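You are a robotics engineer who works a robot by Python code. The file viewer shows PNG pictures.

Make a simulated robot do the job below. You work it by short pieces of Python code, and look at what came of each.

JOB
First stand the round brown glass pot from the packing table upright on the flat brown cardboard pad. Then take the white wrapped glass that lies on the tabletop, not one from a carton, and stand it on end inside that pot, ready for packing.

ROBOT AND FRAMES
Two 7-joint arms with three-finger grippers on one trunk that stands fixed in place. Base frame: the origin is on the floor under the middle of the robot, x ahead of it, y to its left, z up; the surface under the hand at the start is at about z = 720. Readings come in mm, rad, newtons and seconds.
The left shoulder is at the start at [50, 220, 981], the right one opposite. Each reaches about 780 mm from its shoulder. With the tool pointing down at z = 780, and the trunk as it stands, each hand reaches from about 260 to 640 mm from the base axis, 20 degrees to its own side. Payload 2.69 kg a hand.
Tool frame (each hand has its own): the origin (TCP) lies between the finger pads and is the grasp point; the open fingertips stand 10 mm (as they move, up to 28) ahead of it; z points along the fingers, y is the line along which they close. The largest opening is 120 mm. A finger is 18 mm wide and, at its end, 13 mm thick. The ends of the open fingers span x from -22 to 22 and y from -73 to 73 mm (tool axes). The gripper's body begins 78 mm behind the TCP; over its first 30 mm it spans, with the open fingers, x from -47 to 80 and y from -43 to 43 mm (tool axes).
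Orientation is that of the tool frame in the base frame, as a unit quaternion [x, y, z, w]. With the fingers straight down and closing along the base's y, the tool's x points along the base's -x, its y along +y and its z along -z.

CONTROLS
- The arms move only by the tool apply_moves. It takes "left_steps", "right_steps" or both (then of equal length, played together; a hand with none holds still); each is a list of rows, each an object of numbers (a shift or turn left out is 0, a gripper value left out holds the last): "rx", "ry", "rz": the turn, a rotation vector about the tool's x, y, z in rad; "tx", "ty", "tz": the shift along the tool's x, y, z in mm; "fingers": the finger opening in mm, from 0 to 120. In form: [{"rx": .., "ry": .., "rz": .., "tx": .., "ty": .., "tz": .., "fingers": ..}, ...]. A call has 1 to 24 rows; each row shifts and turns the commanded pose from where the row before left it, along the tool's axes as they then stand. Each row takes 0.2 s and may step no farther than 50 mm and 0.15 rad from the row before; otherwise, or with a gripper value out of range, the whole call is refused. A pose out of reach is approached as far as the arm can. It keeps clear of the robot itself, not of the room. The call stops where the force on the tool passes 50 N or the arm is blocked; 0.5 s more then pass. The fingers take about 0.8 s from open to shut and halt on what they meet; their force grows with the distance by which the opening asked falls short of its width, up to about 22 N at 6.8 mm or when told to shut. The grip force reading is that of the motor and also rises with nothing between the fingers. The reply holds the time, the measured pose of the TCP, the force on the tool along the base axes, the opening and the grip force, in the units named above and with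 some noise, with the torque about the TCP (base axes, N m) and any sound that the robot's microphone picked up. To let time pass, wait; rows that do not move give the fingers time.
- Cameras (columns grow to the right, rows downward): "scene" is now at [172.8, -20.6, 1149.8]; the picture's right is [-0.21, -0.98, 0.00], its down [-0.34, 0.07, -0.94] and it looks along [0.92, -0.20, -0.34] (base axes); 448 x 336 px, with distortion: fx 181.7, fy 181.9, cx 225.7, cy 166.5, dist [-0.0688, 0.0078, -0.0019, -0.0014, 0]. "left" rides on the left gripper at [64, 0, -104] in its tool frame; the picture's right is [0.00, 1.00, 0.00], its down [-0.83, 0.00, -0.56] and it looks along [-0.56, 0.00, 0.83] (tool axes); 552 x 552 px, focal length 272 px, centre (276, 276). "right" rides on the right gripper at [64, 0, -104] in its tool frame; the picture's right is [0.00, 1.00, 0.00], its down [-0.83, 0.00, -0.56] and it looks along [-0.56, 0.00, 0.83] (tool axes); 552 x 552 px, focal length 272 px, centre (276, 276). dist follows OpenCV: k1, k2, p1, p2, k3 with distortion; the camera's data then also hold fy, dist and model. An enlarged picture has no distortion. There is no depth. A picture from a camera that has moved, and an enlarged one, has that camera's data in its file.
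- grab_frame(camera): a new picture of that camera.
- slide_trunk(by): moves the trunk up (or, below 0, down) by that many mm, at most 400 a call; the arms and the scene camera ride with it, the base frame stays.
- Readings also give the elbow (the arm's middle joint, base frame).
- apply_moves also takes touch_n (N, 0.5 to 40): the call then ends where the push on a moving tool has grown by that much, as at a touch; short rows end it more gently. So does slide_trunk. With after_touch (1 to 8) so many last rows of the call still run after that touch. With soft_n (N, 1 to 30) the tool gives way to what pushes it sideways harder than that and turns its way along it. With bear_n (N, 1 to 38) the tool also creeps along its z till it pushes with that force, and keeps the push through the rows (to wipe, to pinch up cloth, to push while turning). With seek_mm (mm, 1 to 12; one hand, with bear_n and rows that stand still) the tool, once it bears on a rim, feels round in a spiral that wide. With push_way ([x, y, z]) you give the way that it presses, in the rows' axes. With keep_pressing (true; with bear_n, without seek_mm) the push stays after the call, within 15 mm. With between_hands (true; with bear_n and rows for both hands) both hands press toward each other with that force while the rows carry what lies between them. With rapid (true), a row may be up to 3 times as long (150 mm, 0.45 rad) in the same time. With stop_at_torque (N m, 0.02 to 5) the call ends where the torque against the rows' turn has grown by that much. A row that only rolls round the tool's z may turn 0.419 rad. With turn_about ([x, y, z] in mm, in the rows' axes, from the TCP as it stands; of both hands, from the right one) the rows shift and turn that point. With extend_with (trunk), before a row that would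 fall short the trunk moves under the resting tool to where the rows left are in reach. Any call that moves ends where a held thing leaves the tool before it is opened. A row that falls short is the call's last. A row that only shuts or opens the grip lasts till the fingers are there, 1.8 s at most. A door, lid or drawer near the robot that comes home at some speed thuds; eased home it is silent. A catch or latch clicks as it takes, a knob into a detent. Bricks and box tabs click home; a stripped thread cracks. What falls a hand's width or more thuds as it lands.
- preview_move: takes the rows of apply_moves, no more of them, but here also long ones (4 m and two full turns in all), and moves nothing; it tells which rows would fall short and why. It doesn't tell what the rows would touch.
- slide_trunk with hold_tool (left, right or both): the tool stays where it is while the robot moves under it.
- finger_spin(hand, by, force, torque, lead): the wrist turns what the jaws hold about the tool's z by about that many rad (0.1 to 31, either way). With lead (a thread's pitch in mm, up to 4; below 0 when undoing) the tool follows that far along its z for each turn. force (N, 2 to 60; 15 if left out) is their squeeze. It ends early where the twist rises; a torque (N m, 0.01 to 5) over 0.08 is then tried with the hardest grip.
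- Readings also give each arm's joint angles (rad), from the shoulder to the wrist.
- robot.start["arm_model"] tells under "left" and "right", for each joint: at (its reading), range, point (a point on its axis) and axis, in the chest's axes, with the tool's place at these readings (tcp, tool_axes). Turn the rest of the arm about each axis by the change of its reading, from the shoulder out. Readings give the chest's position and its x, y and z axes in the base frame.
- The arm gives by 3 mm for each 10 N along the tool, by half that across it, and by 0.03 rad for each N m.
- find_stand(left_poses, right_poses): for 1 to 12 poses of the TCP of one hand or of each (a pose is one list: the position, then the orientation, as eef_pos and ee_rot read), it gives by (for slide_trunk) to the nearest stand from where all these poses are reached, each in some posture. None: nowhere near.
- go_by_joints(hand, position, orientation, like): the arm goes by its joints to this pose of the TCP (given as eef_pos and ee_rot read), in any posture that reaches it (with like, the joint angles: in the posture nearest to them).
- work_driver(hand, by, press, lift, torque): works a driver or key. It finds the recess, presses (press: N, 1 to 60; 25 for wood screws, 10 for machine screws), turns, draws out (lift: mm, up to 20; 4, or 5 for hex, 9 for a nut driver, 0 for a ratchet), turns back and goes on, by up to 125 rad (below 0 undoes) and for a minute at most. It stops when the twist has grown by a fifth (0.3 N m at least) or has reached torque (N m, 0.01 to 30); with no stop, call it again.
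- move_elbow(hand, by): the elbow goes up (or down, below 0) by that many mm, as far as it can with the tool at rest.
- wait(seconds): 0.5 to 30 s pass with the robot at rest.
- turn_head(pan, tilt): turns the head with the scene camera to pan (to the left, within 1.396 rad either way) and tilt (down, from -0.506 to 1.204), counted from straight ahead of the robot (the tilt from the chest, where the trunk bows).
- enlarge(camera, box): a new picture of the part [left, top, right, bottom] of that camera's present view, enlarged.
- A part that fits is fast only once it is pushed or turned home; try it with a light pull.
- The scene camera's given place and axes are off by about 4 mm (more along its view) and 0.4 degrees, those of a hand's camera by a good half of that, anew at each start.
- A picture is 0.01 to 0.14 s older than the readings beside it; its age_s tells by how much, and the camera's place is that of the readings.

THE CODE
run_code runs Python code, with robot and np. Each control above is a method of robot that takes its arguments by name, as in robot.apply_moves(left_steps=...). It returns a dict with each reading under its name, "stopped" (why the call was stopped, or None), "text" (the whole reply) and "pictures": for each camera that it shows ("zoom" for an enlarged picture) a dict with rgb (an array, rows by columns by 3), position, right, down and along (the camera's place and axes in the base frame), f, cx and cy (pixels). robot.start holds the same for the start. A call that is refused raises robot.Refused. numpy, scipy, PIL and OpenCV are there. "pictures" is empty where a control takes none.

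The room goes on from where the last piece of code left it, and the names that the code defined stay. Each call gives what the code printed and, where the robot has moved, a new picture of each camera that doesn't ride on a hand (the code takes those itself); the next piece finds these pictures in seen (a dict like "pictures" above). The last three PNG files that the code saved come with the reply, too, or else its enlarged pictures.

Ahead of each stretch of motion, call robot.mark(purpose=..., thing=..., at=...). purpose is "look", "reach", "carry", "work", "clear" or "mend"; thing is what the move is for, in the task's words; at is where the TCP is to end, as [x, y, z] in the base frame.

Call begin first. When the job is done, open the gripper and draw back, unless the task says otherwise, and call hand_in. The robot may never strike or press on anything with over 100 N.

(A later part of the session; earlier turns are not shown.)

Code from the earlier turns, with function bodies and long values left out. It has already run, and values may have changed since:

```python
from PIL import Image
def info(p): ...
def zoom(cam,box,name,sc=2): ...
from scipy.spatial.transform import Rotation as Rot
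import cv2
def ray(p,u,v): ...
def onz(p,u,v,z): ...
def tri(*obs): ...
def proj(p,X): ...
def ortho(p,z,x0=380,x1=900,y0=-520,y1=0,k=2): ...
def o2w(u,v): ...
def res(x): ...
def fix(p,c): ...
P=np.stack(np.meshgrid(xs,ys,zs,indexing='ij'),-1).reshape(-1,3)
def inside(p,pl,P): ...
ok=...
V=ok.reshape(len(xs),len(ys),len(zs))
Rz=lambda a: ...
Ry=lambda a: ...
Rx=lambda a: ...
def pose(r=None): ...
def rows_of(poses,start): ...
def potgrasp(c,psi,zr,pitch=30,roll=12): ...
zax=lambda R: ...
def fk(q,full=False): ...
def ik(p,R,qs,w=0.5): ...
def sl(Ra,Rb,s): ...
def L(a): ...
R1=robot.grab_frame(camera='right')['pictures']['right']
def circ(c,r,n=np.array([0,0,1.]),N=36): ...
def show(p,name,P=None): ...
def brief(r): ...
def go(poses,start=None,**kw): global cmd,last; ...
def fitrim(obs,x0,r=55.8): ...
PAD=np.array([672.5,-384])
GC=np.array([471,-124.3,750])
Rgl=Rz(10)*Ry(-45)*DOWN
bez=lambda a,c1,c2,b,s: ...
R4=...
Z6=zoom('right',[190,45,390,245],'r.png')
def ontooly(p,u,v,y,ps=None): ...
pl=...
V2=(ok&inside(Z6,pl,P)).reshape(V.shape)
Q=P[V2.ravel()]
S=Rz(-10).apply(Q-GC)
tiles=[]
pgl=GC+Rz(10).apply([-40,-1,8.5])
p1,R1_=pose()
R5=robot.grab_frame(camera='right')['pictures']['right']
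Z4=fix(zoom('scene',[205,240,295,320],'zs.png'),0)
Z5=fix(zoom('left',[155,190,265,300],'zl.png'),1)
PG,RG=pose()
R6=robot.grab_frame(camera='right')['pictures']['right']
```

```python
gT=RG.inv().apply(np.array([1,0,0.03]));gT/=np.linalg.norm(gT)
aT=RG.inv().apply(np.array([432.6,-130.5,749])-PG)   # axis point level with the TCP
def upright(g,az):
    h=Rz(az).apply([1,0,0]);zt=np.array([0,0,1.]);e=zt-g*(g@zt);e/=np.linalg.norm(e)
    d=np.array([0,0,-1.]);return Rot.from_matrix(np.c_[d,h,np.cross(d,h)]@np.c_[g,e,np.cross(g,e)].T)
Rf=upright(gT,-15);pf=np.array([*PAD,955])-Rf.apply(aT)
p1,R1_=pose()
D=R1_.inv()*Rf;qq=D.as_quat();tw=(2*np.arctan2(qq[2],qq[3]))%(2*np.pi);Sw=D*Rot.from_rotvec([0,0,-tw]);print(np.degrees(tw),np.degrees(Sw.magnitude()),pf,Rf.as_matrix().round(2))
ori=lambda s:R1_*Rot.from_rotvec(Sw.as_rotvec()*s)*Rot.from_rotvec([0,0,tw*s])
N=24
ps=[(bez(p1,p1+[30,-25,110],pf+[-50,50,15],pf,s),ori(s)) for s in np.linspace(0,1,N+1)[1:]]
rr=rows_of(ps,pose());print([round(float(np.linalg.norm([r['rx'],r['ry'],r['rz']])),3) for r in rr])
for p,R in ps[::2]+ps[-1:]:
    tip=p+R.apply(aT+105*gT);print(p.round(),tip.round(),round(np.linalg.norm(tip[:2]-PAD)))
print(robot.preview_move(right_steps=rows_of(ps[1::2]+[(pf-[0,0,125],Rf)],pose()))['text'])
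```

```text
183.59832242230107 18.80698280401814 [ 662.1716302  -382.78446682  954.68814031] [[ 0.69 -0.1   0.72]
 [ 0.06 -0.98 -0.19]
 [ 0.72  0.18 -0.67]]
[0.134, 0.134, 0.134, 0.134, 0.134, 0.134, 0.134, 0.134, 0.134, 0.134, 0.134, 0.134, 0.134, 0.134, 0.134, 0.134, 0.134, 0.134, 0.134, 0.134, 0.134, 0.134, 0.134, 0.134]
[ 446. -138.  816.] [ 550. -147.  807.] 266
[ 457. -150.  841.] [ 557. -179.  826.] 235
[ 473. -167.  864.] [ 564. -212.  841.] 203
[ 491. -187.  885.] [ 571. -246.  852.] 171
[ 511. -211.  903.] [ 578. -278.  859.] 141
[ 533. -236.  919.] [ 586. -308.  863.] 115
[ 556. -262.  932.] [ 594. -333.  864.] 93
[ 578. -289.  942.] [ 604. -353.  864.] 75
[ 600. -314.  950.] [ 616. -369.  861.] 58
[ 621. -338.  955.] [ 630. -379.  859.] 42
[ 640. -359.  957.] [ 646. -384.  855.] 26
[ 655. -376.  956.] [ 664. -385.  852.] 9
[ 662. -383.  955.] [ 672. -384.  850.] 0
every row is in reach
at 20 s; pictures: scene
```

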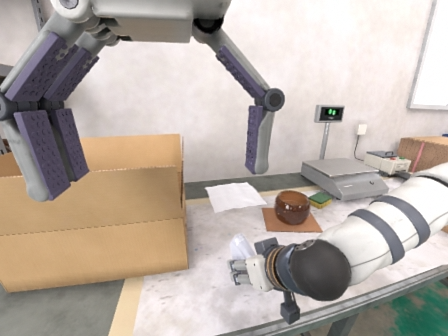

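```python
go(ps)
R7=robot.grab_frame(camera='right')['pictures']['right'];R7['sc']=2
p1,R1_=pose();ax=np.array([p1+R1_.apply(aT+s*gT) for s in range(-20,110,15)])
show(R7,'r.png',np.r_[ax,circ([*PAD,820],55.8)])
Z9=fix(zoom('scene',[245,135,365,235],'zs.png'),0);show(Z9,'zs.png',np.r_[ax,circ([*PAD,820],55.8)])
Z10=fix(zoom('left',[20,280,200,460],'zl.png'),1);show(Z10,'zl.png',np.r_[ax,circ([*PAD,820],55.8)])
```

```text
{'stopped': None, 'clock': 25.0, 'right_eef_pos': [660.1, -383.5, 956.3], 'right_ee_rot': [0.912, -0.012, 0.397, 0.104], 'right_contact_force': [0.0, -0.2, -0.7], 'right_ft_torque': [-0.03, 0.0, -0.02], 'right_width': 61.2, 'right_gripper_force': 21.0, 'right_joint angles': [2.403, 0.86, 1.358, 1.293, 1.216, 1.082, 0.555], 'right_elbow': [245.4, -424.2, 1056.0], "right joints allow a turn about the tool's z of": [2.443, -3.491], 'chest position': [32.4, 0.4, 989.8]}
zs.png (333, 448, 3)
zl.png (552, 552, 3)
at 25 s; pictures: scene, r.png, zs.png, zl.png
```

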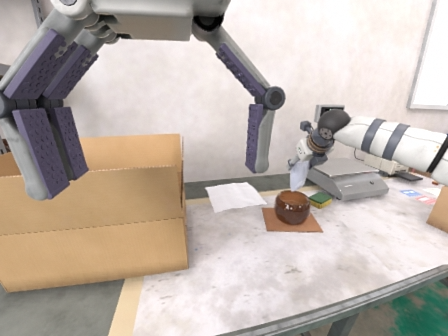

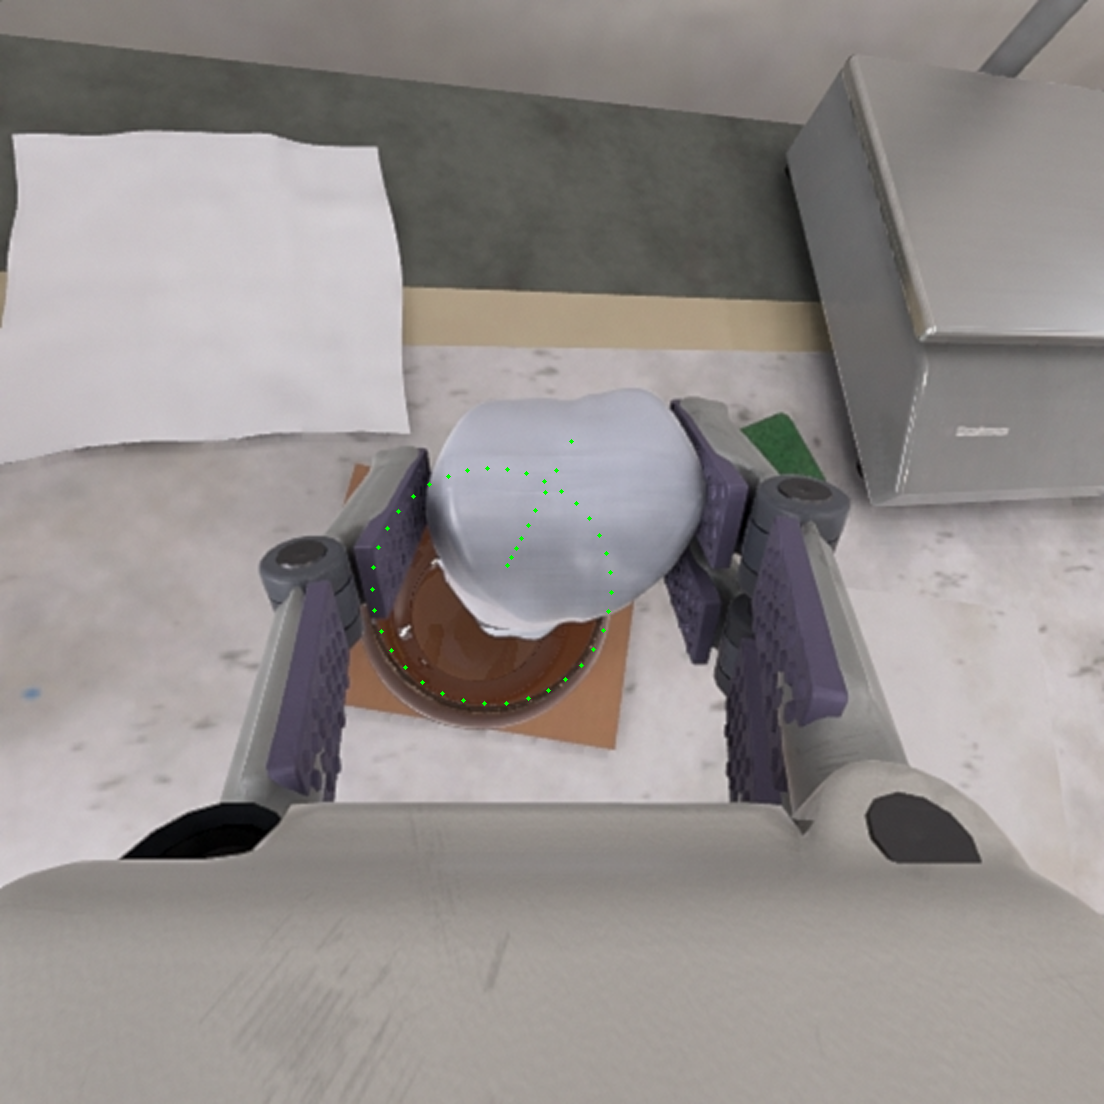

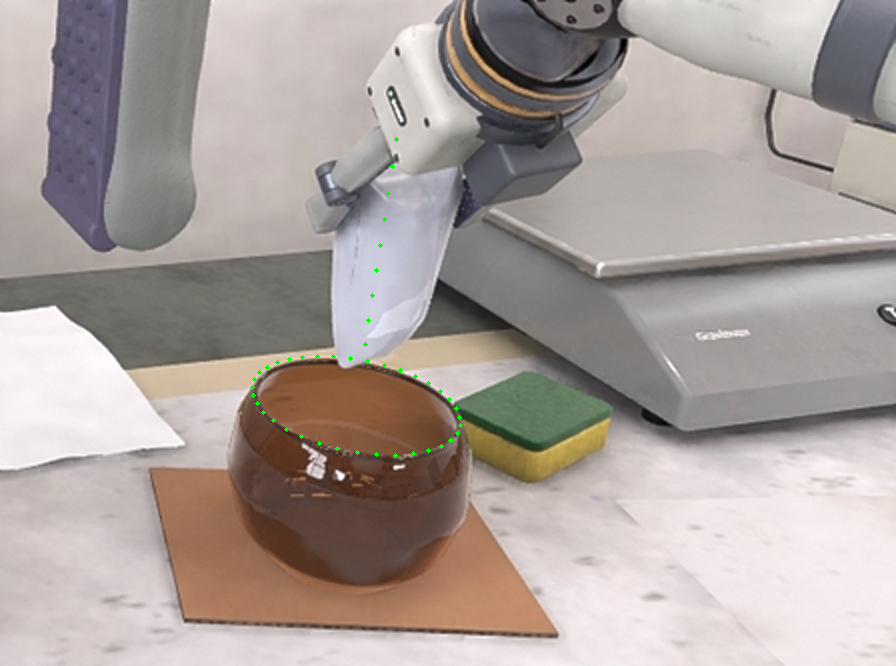

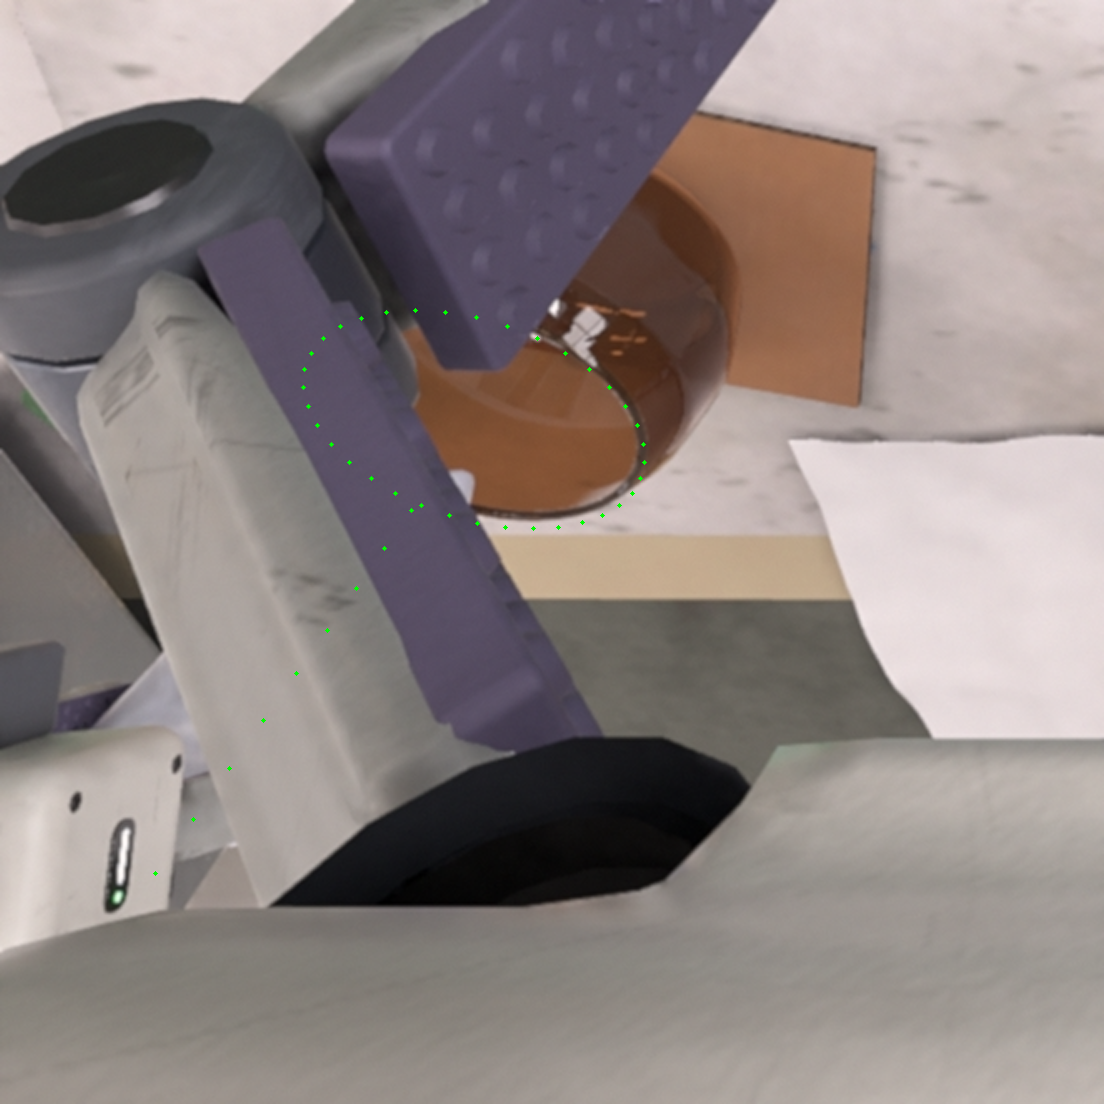

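```python
Z11=zoom('right',[165,235,325,395],'r.png');show(Z11,'r.png',circ([670.5,-383],55.8) if False else circ([670.5,-383,820],55.8))
Z12=fix(zoom('scene',[265,150,330,228],'zs.png'),0);show(Z12,'zs.png',np.r_[ax,circ([670.5,-383,820],55.8)])
print('tip',tri((Z9,346,365),(Z10,468,474)), p1+R1_.apply(RG.inv().apply(np.array([535.4,-145,765.4])-PG)))
def fpts(w):
    o=[]
    for sg,hw in((1,22),(-1,9)):
        for x in np.linspace(-hw,hw,9):
            for z in np.arange(-24,28,2.):
                for y in(0,7,14):o.append([x,sg*(w/2+y),z])
            for t in np.linspace(0,6.28,14):o.append([x,sg*(w/2+15+8*np.cos(t)),-24+8*np.sin(t)])
    return np.array(o)
def clr(p,R,w,c=np.array([670.5,-383])):
    X=p+R.apply(fpts(w));r=np.linalg.norm(X[:,:2]-c,axis=1);return (np.hypot(r-54.2,X[:,2]-818.5)-1.7).min()
for z in(838,832,826):
    print('z',z)
    for fw in(0,5,10,15):
        print(fw,[[round(float(clr(np.array([670.5,-383,z])-Rf.apply(aT)+Rz(-15).apply([fw,lf,0]),Rf,w)),1) for w in(61,72)] for lf in(4,0,-4,-8)])
```

```text
r.png (552, 552, 3)
zs.png (333, 448, 3)
tip (array([ 658.8, -365.3,  852.4]), [0.8, 0.8]) [ 659.67306103 -369.61573167  853.28289066]
z 838
0 [[4.0, -0.9], [2.2, -1.7], [-1.2, -0.3], [0.7, -0.7]]
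5 [[3.0, -1.0], [2.6, -1.0], [-1.2, 0.0], [1.2, -0.2]]
10 [[1.5, -1.3], [1.9, -0.2], [-1.3, -0.1], [0.8, 0.6]]
15 [[-0.4, -1.5], [0.3, -1.0], [-1.0, -1.4], [-1.0, 0.3]]
z 832
0 [[2.0, -1.2], [1.1, -1.1], [-0.7, -1.1], [-0.6, -1.1]]
5 [[4.1, -0.9], [2.1, -1.1], [-1.5, -0.4], [0.3, -1.0]]
10 [[3.1, -1.5], [1.3, -0.9], [-1.4, -0.7], [1.1, -0.3]]
15 [[1.7, -1.4], [-1.0, -0.3], [-1.5, -0.8], [-0.8, 0.3]]
z 826
0 [[-0.8, -1.6], [-0.8, -1.3], [-1.1, -0.2], [-1.4, -1.4]]
5 [[1.3, -1.0], [0.7, -1.6], [-0.4, -1.3], [-0.9, -1.6]]
10 [[2.2, -1.6], [0.5, -1.6], [-1.3, -0.8], [-0.4, -1.5]]
15 [[0.6, -1.1], [-0.5, -1.5], [-1.3, -1.0], [-0.3, -1.4]]
at 25 s; pictures: r.png, zs.png
```

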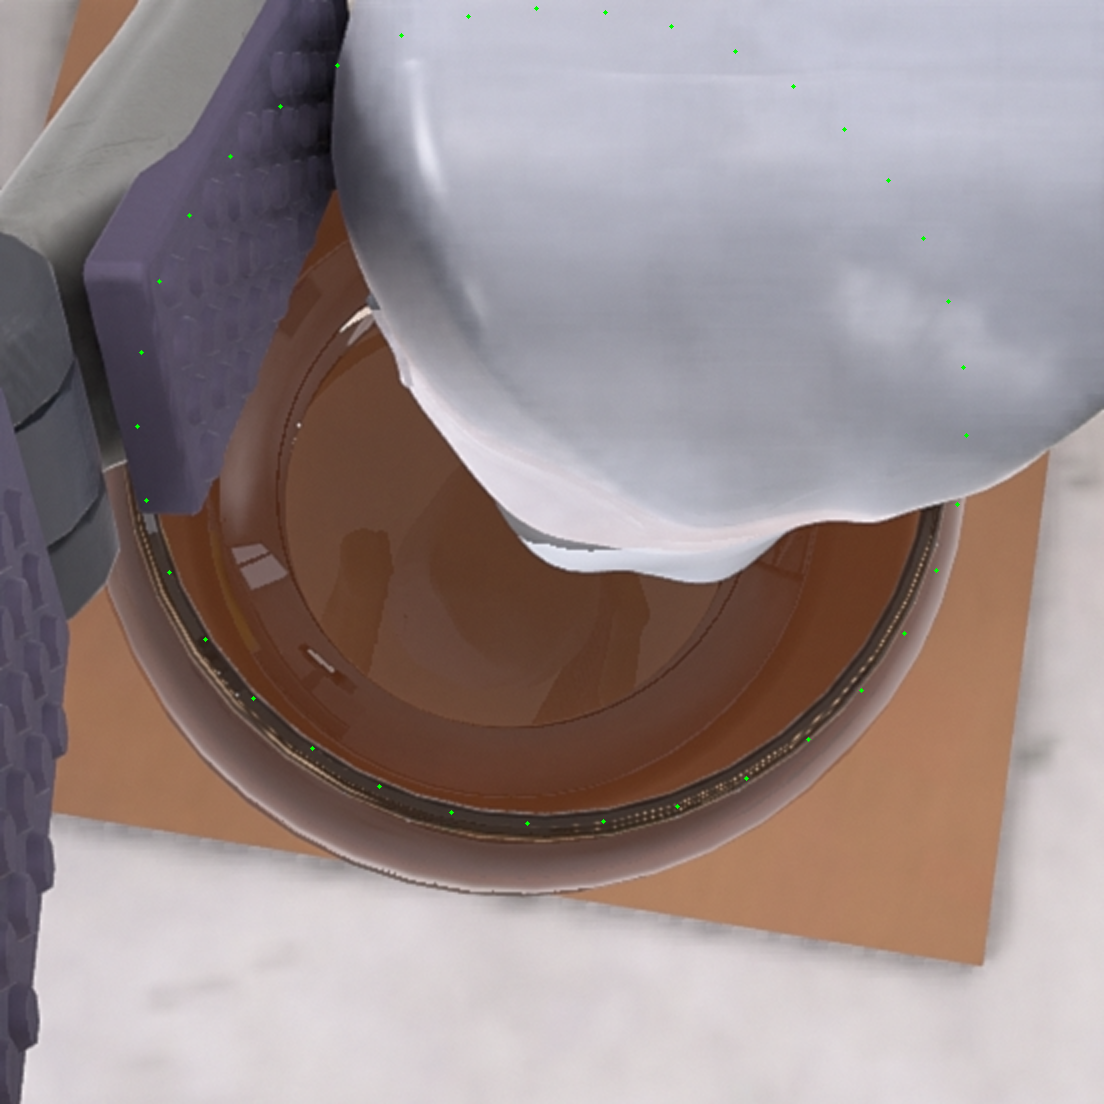

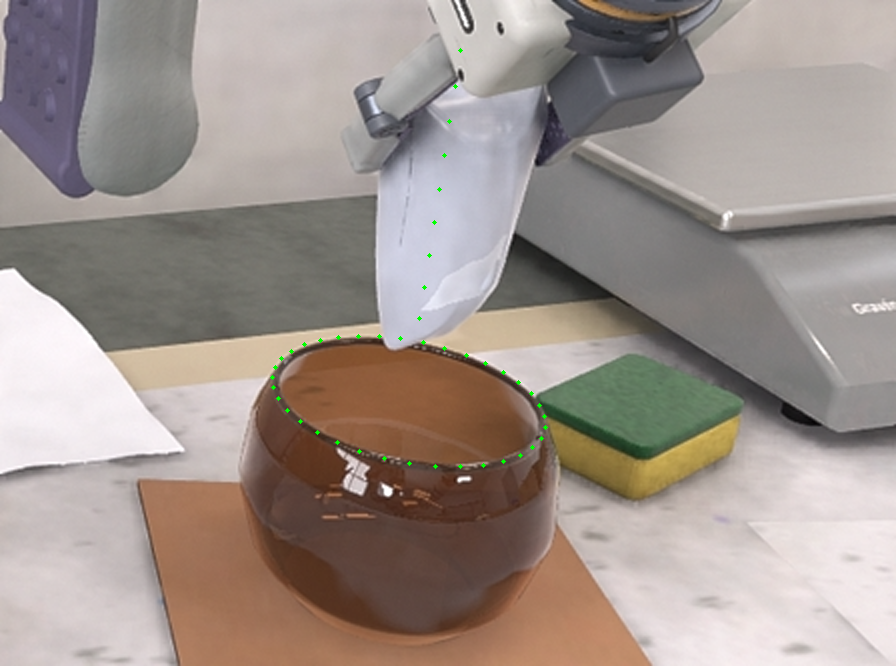

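```python
PC=np.array([670,-382.5]);tipT=RG.inv().apply(np.array([536,-145,765])-PG)
F={w:fpts(w) for w in(61,70)}
def clr(p,R,Fp):
    X=p+R.apply(Fp);r=np.linalg.norm(X[:,:2]-PC,axis=1);dz=X[:,2]-818.5
    return np.where(dz>0,np.hypot(r-54,dz)-1.7,(52.3-0.3*dz-r)).min()
def place(tf,tr,fw,lf,floor=730):
    R=Rz(-15)*Ry(-tf)*Rx(-tr)*Rz(15)*Rf
    p=np.array([*PC,0])-R.apply(aT)+Rz(-15).apply([fw,lf,0]);p[2]=floor-R.apply(tipT)[2];return p,R
for tf in(-4,0,4):
  for tr in(-4,0,4,8):
    best=max((min(clr(*place(tf,tr,fw,lf,fl),F[70]) for fl in(727.5,733)),fw,lf) for fw in range(0,18,2) for lf in range(-2,9))
    p,R=place(tf,tr,*best[1:]);print(tf,tr,np.round(best,1),p.round(1),'tip off',Rz(15).apply(p+R.apply(tipT)-[*PC,0]).round())
```

```text
-4 -4 [-0.6  6.   2. ] [ 666.  -380.9  831.7] tip off [-16.  21. 730.]
-4 0 [0.5 6.  3. ] [ 666.2 -379.9  832.9] tip off [-16.  15. 730.]
-4 4 [0.3 8.  4. ] [ 668.4 -379.5  833.6] tip off [-14.   9. 730.]
-4 8 [-0.6 12.   6. ] [ 672.8 -378.6  833.8] tip off [-10.   3. 730.]
0 -4 [-0.6  6.   2. ] [ 666.  -380.9  832.3] tip off [ -9.  21. 730.]
0 0 [0. 4. 3.] [ 664.3 -379.4  833.5] tip off [-11.  15. 730.]
0 4 [-0.1  8.   4. ] [ 668.4 -379.5  834.2] tip off [ -7.   9. 730.]
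0 8 [-0.6 10.   5. ] [ 670.6 -379.1  834.4] tip off [ -5.   2. 730.]
4 -4 [-0.3  6.   2. ] [ 666.  -380.9  832.4] tip off [ -2.  21. 730.]
4 0 [-0.2  6.   2. ] [ 666.  -380.9  833.6] tip off [ -2.  14. 730.]
4 4 [-0.6  8.   4. ] [ 668.5 -379.5  834.3] tip off [  0.   9. 730.]
4 8 [-0.9 10.   5. ] [ 670.6 -379.1  834.5] tip off [  2.   2. 730.]
at 25 s; pictures: none, as the robot has not moved
```

```python
pe,Re=place(0,4,8,4);p1,R1_=pose();top=np.array([pe[0],pe[1],858])
ps=[(np.r_[p1[:2]+(top-p1)[:2]*min(1,1.5*s),p1[2]+(top-p1)[2]*s],sl(R1_,Re,min(1,1.3*s))) for s in(.08,.26,.5,.72,.88,.97,1)]
go(ps)
p1,R1_=pose()
R8=robot.grab_frame(camera='right')['pictures']['right'];R8['sc']=2;show(R8,'r.png',circ([*PC,820],55.8))
Z12=fix(zoom('scene',[262,165,332,228],'zs.png'),0);show(Z12,'zs.png',circ([*PC,820],55.8))
```

```text
{'stopped': None, 'clock': 26.8, 'right_eef_pos': [664.8, -378.2, 858.7], 'right_ee_rot': [0.915, 0.004, 0.383, 0.13], 'right_contact_force': [-0.9, -0.4, -1.7], 'right_ft_torque': [0.01, -0.01, 0.0], 'right_width': 61.2, 'right_gripper_force': 21.1, 'right_joint angles': [2.231, 0.853, 1.307, 1.339, 1.045, 0.97, 0.695], 'right_elbow': [259.5, -422.3, 1021.7], "right joints allow a turn about the tool's z of": [2.443, -3.84], 'chest position': [32.5, 0.3, 989.6]}
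zs.png (333, 448, 3)
at 27 s; pictures: scene, r.png, zs.png
```

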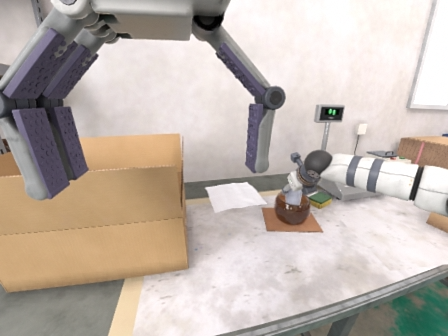

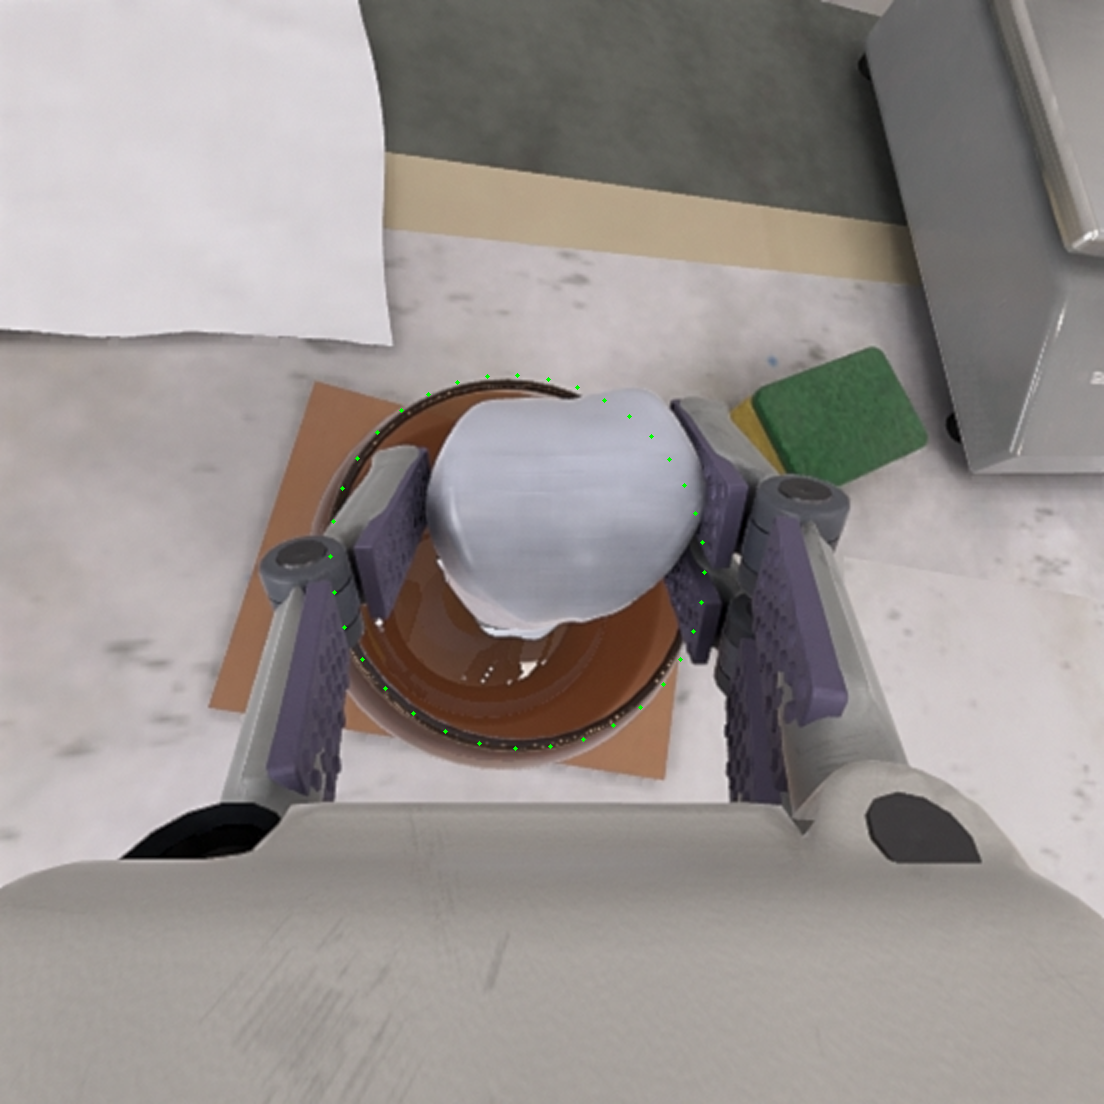

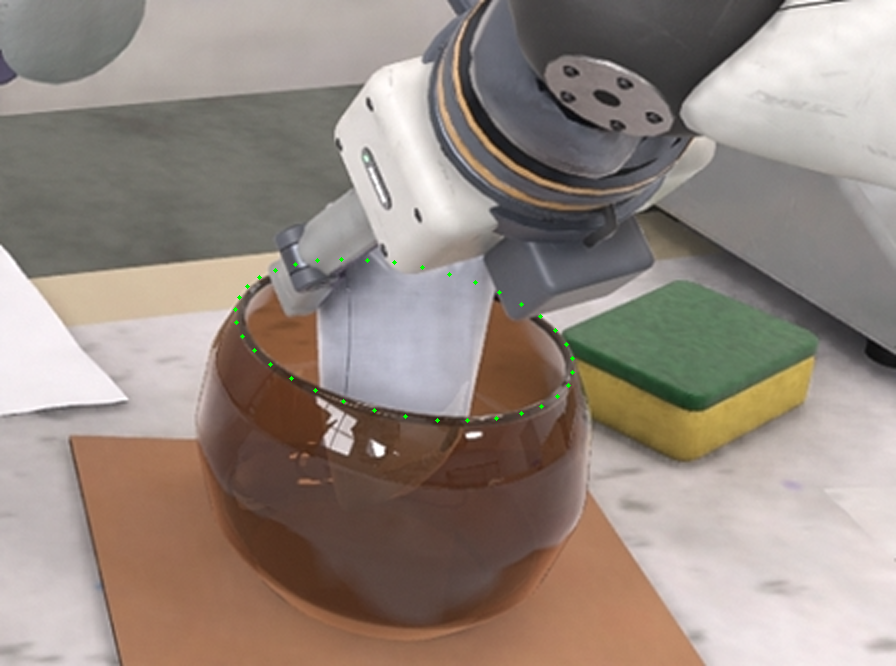

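```python
p1,R1_=pose()
go([(p1+[min(2.5,d/3),-min(.5,d/10),-d],R1_) for d in (5,10,15,18,20,22,24,26,28,30,32,34)],touch_n=3)
p1,R1_=pose();print('tip',p1+R1_.apply(tipT),clr(p1,R1_,F[61]),clr(p1,R1_,F[70]))
R8=robot.grab_frame(camera='right')['pictures']['right'];R8['sc']=2;show(R8,'r.png',circ([*PC,820],55.8))
Z12=fix(zoom('scene',[262,165,332,228],'zs.png'),0);show(Z12,'zs.png',circ([*PC,820],55.8))
```

```text
{'stopped': "stopped in row 9 (right hand): the force on the tool changed by as much as was asked; the commanded pose now lies on the row's line, as far along as the tool got", 'clock': 29.1, 'right_eef_pos': [668.4, -379.7, 834.0], 'right_ee_rot': [0.915, 0.004, 0.383, 0.131], 'right_contact_force': [0.6, 0.2, 0.0], 'right_ft_torque': [-0.01, 0.01, 0.0], 'right_width': 61.2, 'right_gripper_force': 21.6, 'right_joint angles': [2.187, 0.848, 1.29, 1.328, 1.009, 0.925, 0.733], 'right_elbow': [261.0, -418.4, 1011.4], "right joints allow a turn about the tool's z of": [2.443, -3.84], 'chest position': [32.3, 0.4, 989.6], 'stopped in row 9 (right hand)': "the force on the tool changed by as much as was asked; the commanded pose now lies on the row's line, as far along as the tool got"}
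tip [ 665.02978831 -372.20254656  729.8031197 ] 4.661808576138156 0.3507067154848542
zs.png (333, 448, 3)
at 29 s; pictures: scene, r.png, zs.png
```

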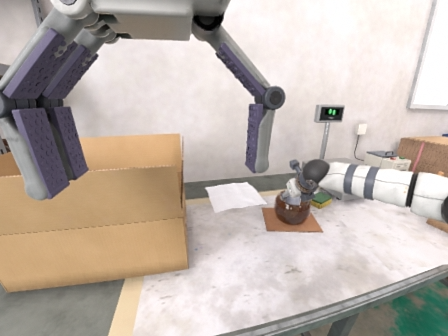

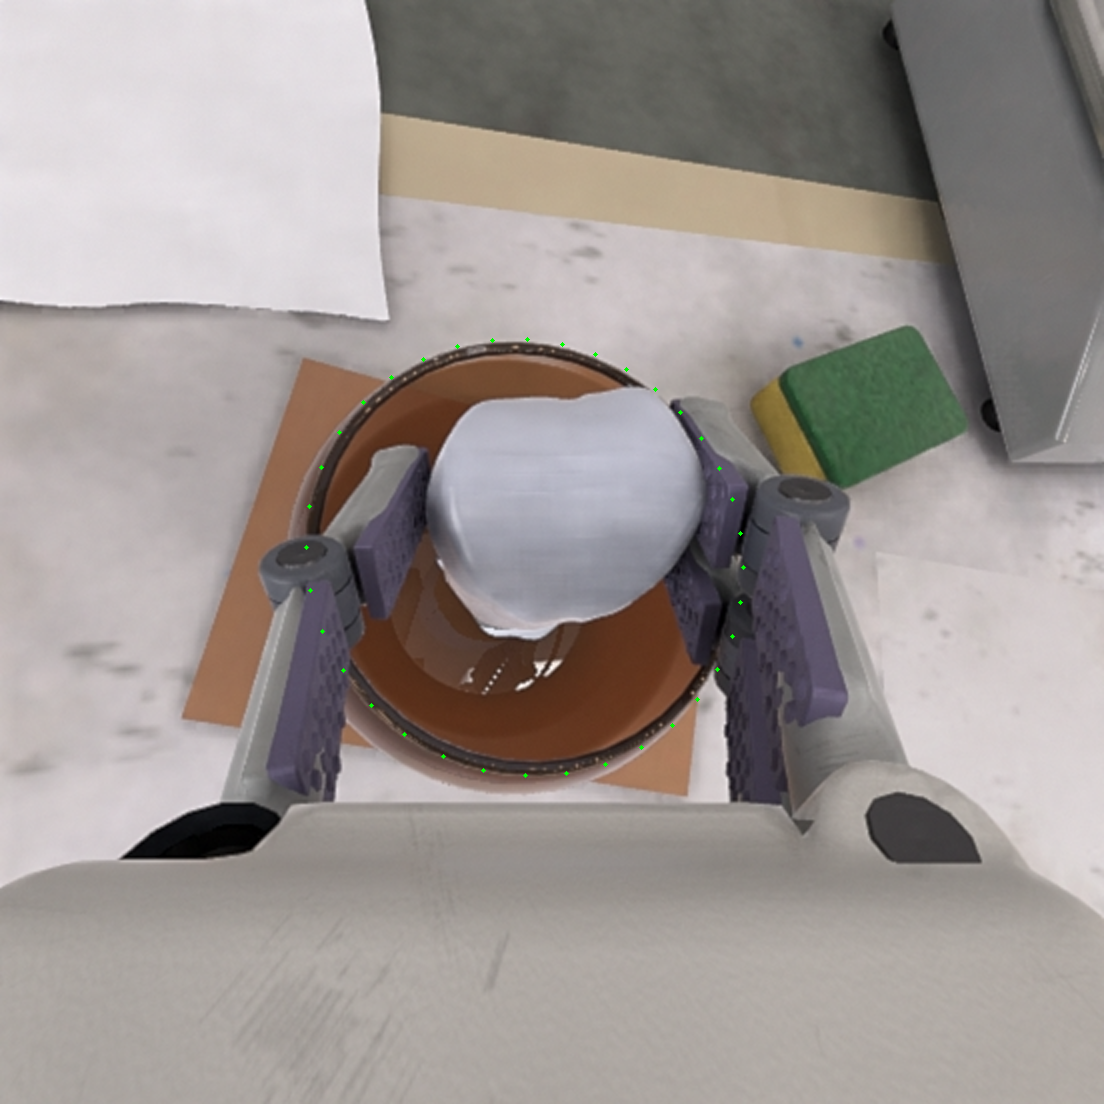

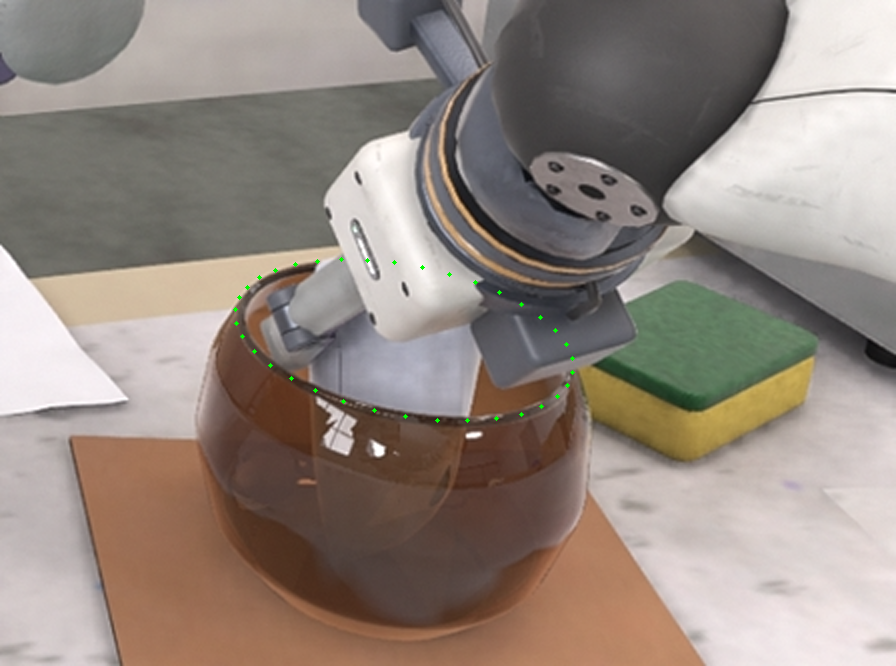

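```python
p1,R1_=pose();pend=p1-110*zax(R1_)+[0,0,55]
robot.mark(purpose='clear',thing='white wrapped glass',at=L(pend))
go([(p1,R1_,69.5),(p1,R1_,69.5)])
R8=robot.grab_frame(camera='right')['pictures']['right'];R8['sc']=2;show(R8,'r.png',circ([*PC,820],55.8))
Z12=fix(zoom('scene',[262,165,332,228],'zs.png'),0);show(Z12,'zs.png',circ([*PC,820],55.8))
```

```text
{'stopped': None, 'clock': 30.1, 'right_eef_pos': [668.5, -379.7, 834.0], 'right_ee_rot': [0.916, 0.004, 0.38, 0.129], 'right_contact_force': [0.1, -1.1, 0.7], 'right_mean force': [0.33, -0.16, 0.47], 'right_ft_torque': [0.0, 0.02, 0.0], 'right_width': 69.8, 'right_gripper_force': 0.1, 'right_joint angles': [2.189, 0.843, 1.292, 1.319, 1.025, 0.93, 0.719], 'right_elbow': [261.7, -421.4, 1009.2], "right joints allow a turn about the tool's z of": [2.443, -3.84], 'chest position': [32.4, 0.4, 989.6]}
zs.png (333, 448, 3)
at 30 s; pictures: scene, r.png, zs.png
```

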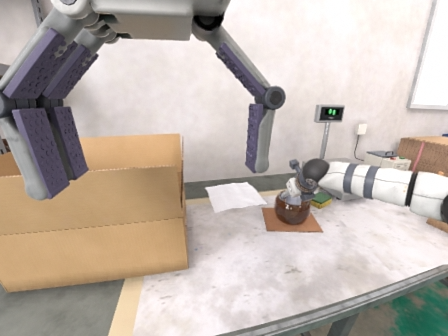

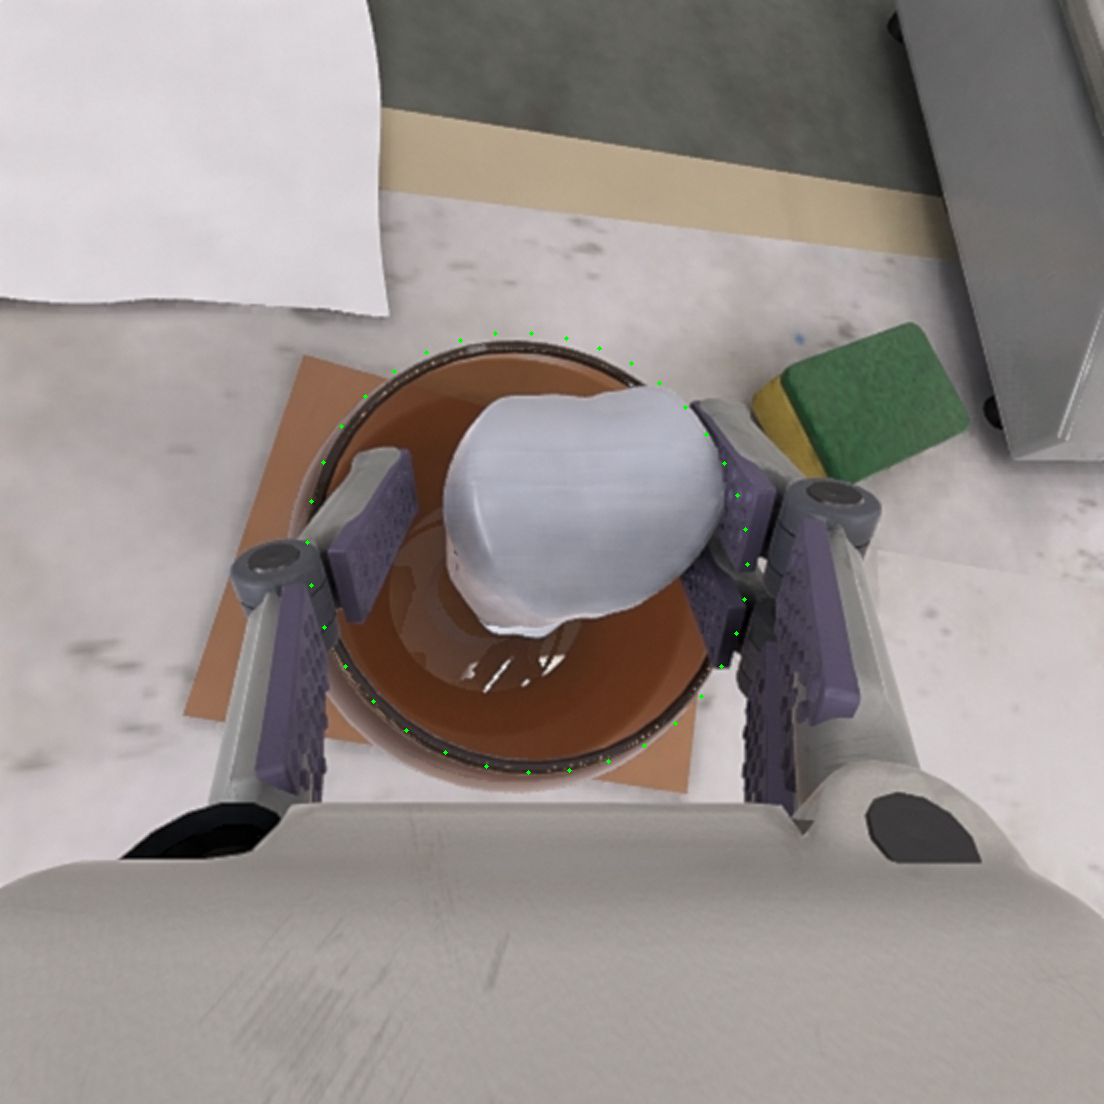

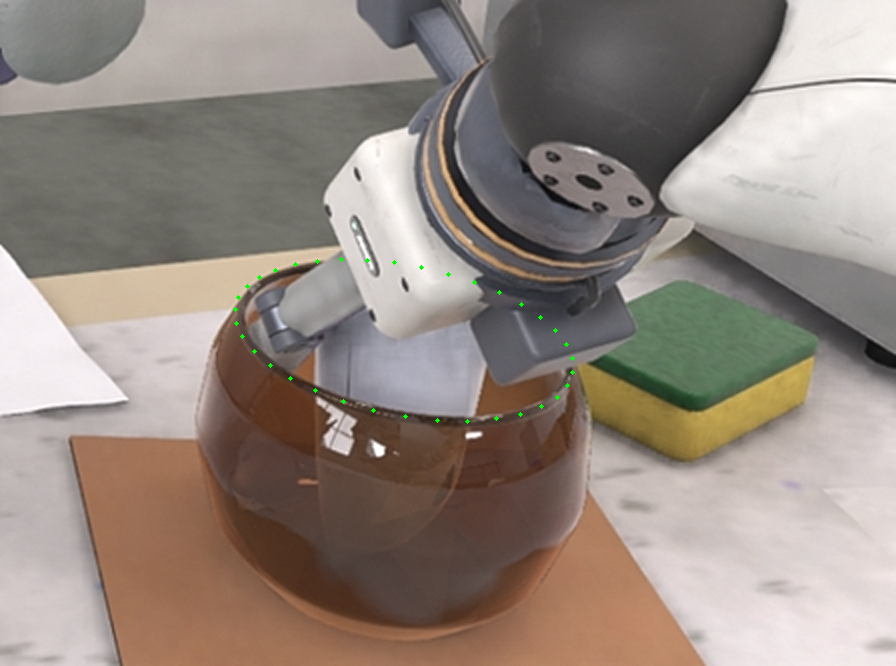

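```python
p1,R1_=pose();H=Rz(-15)
ps=[(p1+H.apply(d),R1_,w) for d,w in(([0,.8,3],None),([0,1.3,8],None),([0,1,14],None),([0,0,21],None),([-1,-1,29],74),([-3,-2,39],80),([-7,-3,53],90),([-16,-3,73],104),([-35,-2,97],120),([-62,-1,117],120),([-82,0,127],120))]
go(ps)
R9=robot.grab_frame(camera='right')['pictures']['right'];R9['sc']=2;show(R9,'r.png')
Z13=fix(zoom('scene',[262,170,332,233],'zs.png'),0)
Z14=zoom('right',[160,110,340,290],'zr.png')
```

```text
{'stopped': None, 'clock': 32.7, 'right_eef_pos': [590.2, -357.2, 962.0], 'right_ee_rot': [0.914, 0.004, 0.383, 0.132], 'right_contact_force': [1.4, 0.8, 0.1], 'right_ft_torque': [-0.01, 0.0, 0.01], 'right_width': 120.0, 'right_gripper_force': 0.0, 'right_joint angles': [2.501, 0.998, 1.342, 1.686, 1.14, 1.278, 0.721], 'right_elbow': [211.5, -452.8, 1061.1], "right joints allow a turn about the tool's z of": [2.269, -3.84], 'chest position': [32.3, 0.5, 989.6]}
zs.png (333, 448, 3)
zr.png (552, 552, 3)
at 33 s; pictures: scene, r.png, zs.png, zr.png
```

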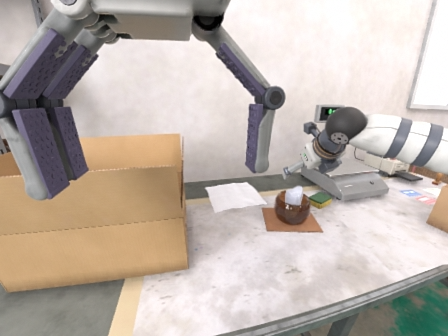

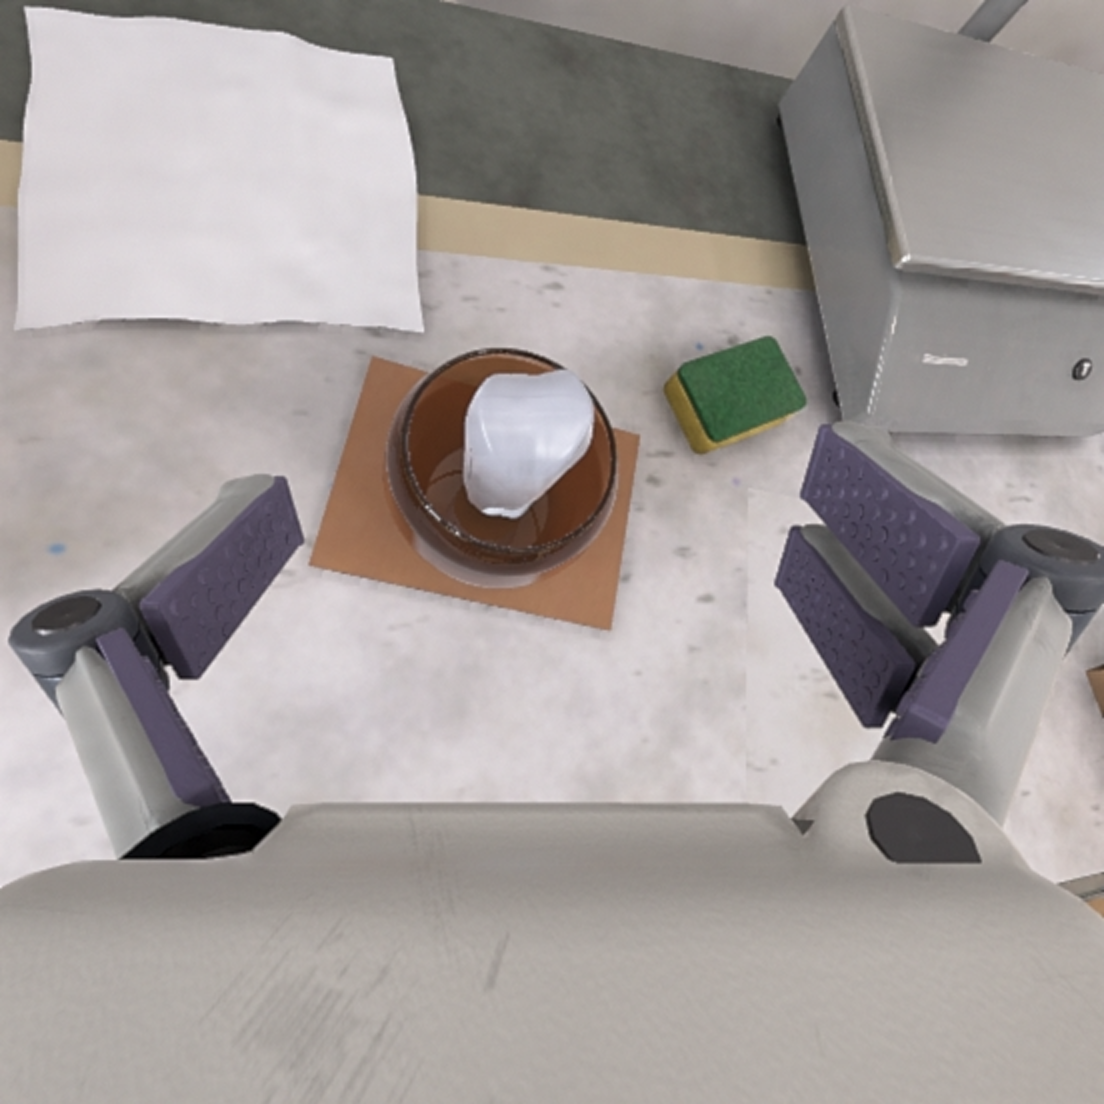

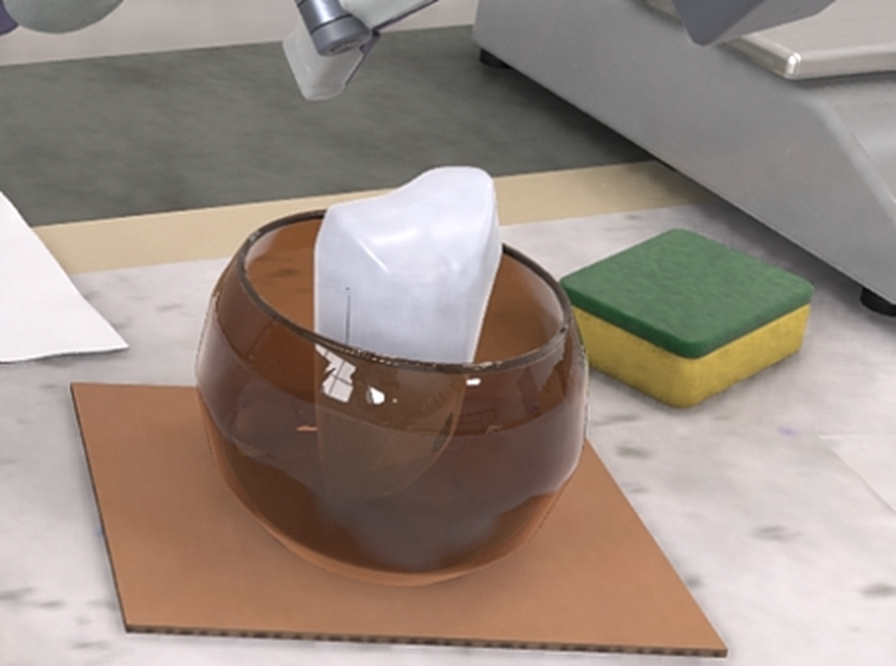

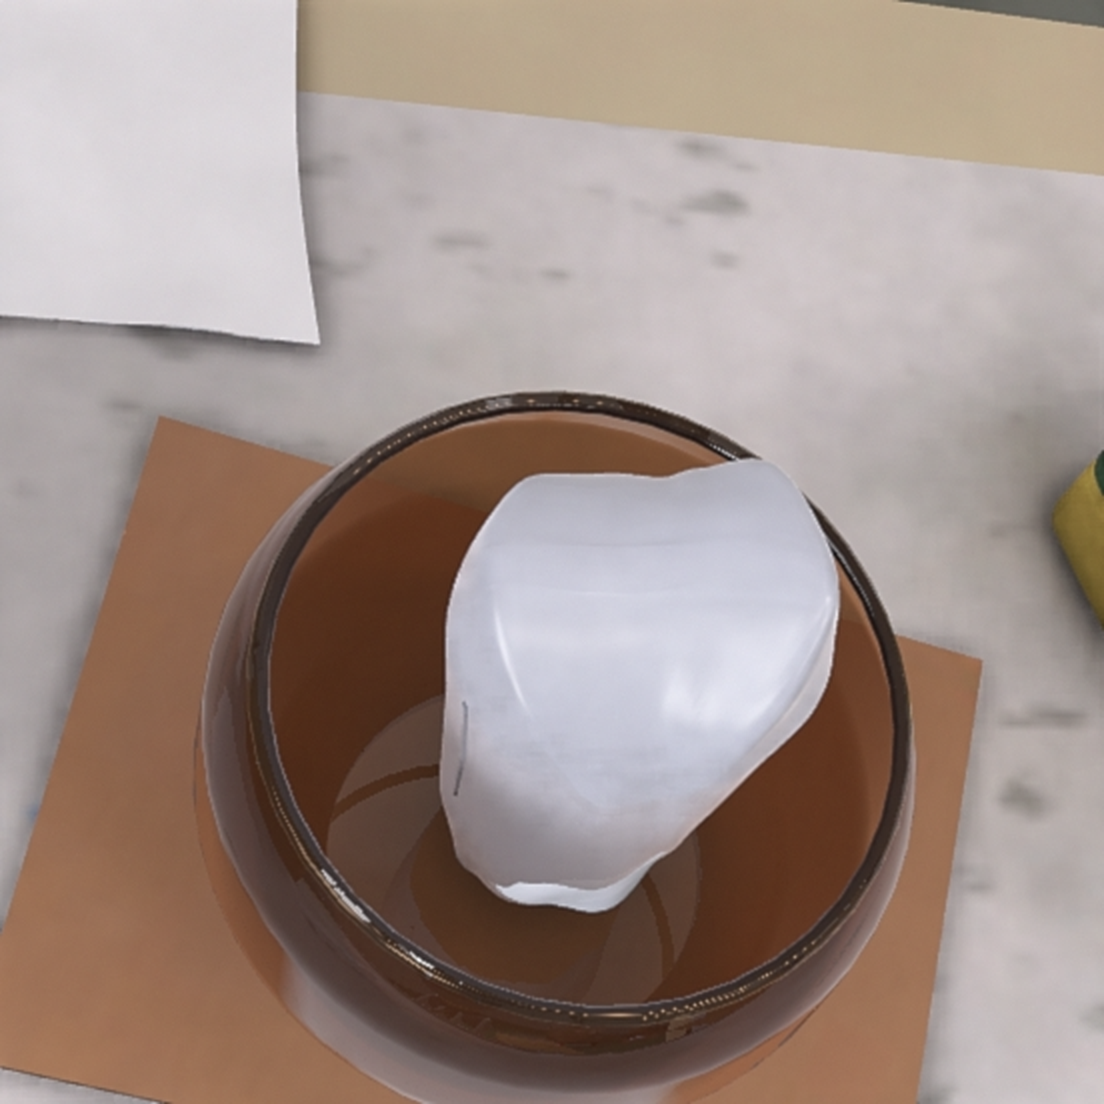

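```python
r=robot.wait(seconds=2);print(r['stopped'],[l for l in r['text'].split('\n') if 'sound' in l or 'heard' in l])
Z15=zoom('right',[160,110,340,290],'zr.png');Z16=zoom('scene',[262,170,332,233],'zs.png')
print(np.abs(cv2.GaussianBlur(Z15['rgb'],(5,5),0).astype(int)-cv2.GaussianBlur(Z14['rgb'],(5,5),0)).mean())
```

```text
None []
zr.png (552, 552, 3)
zs.png (333, 448, 3)
12.99683627389204
at 35 s; pictures: scene, zr.png, zs.png
```

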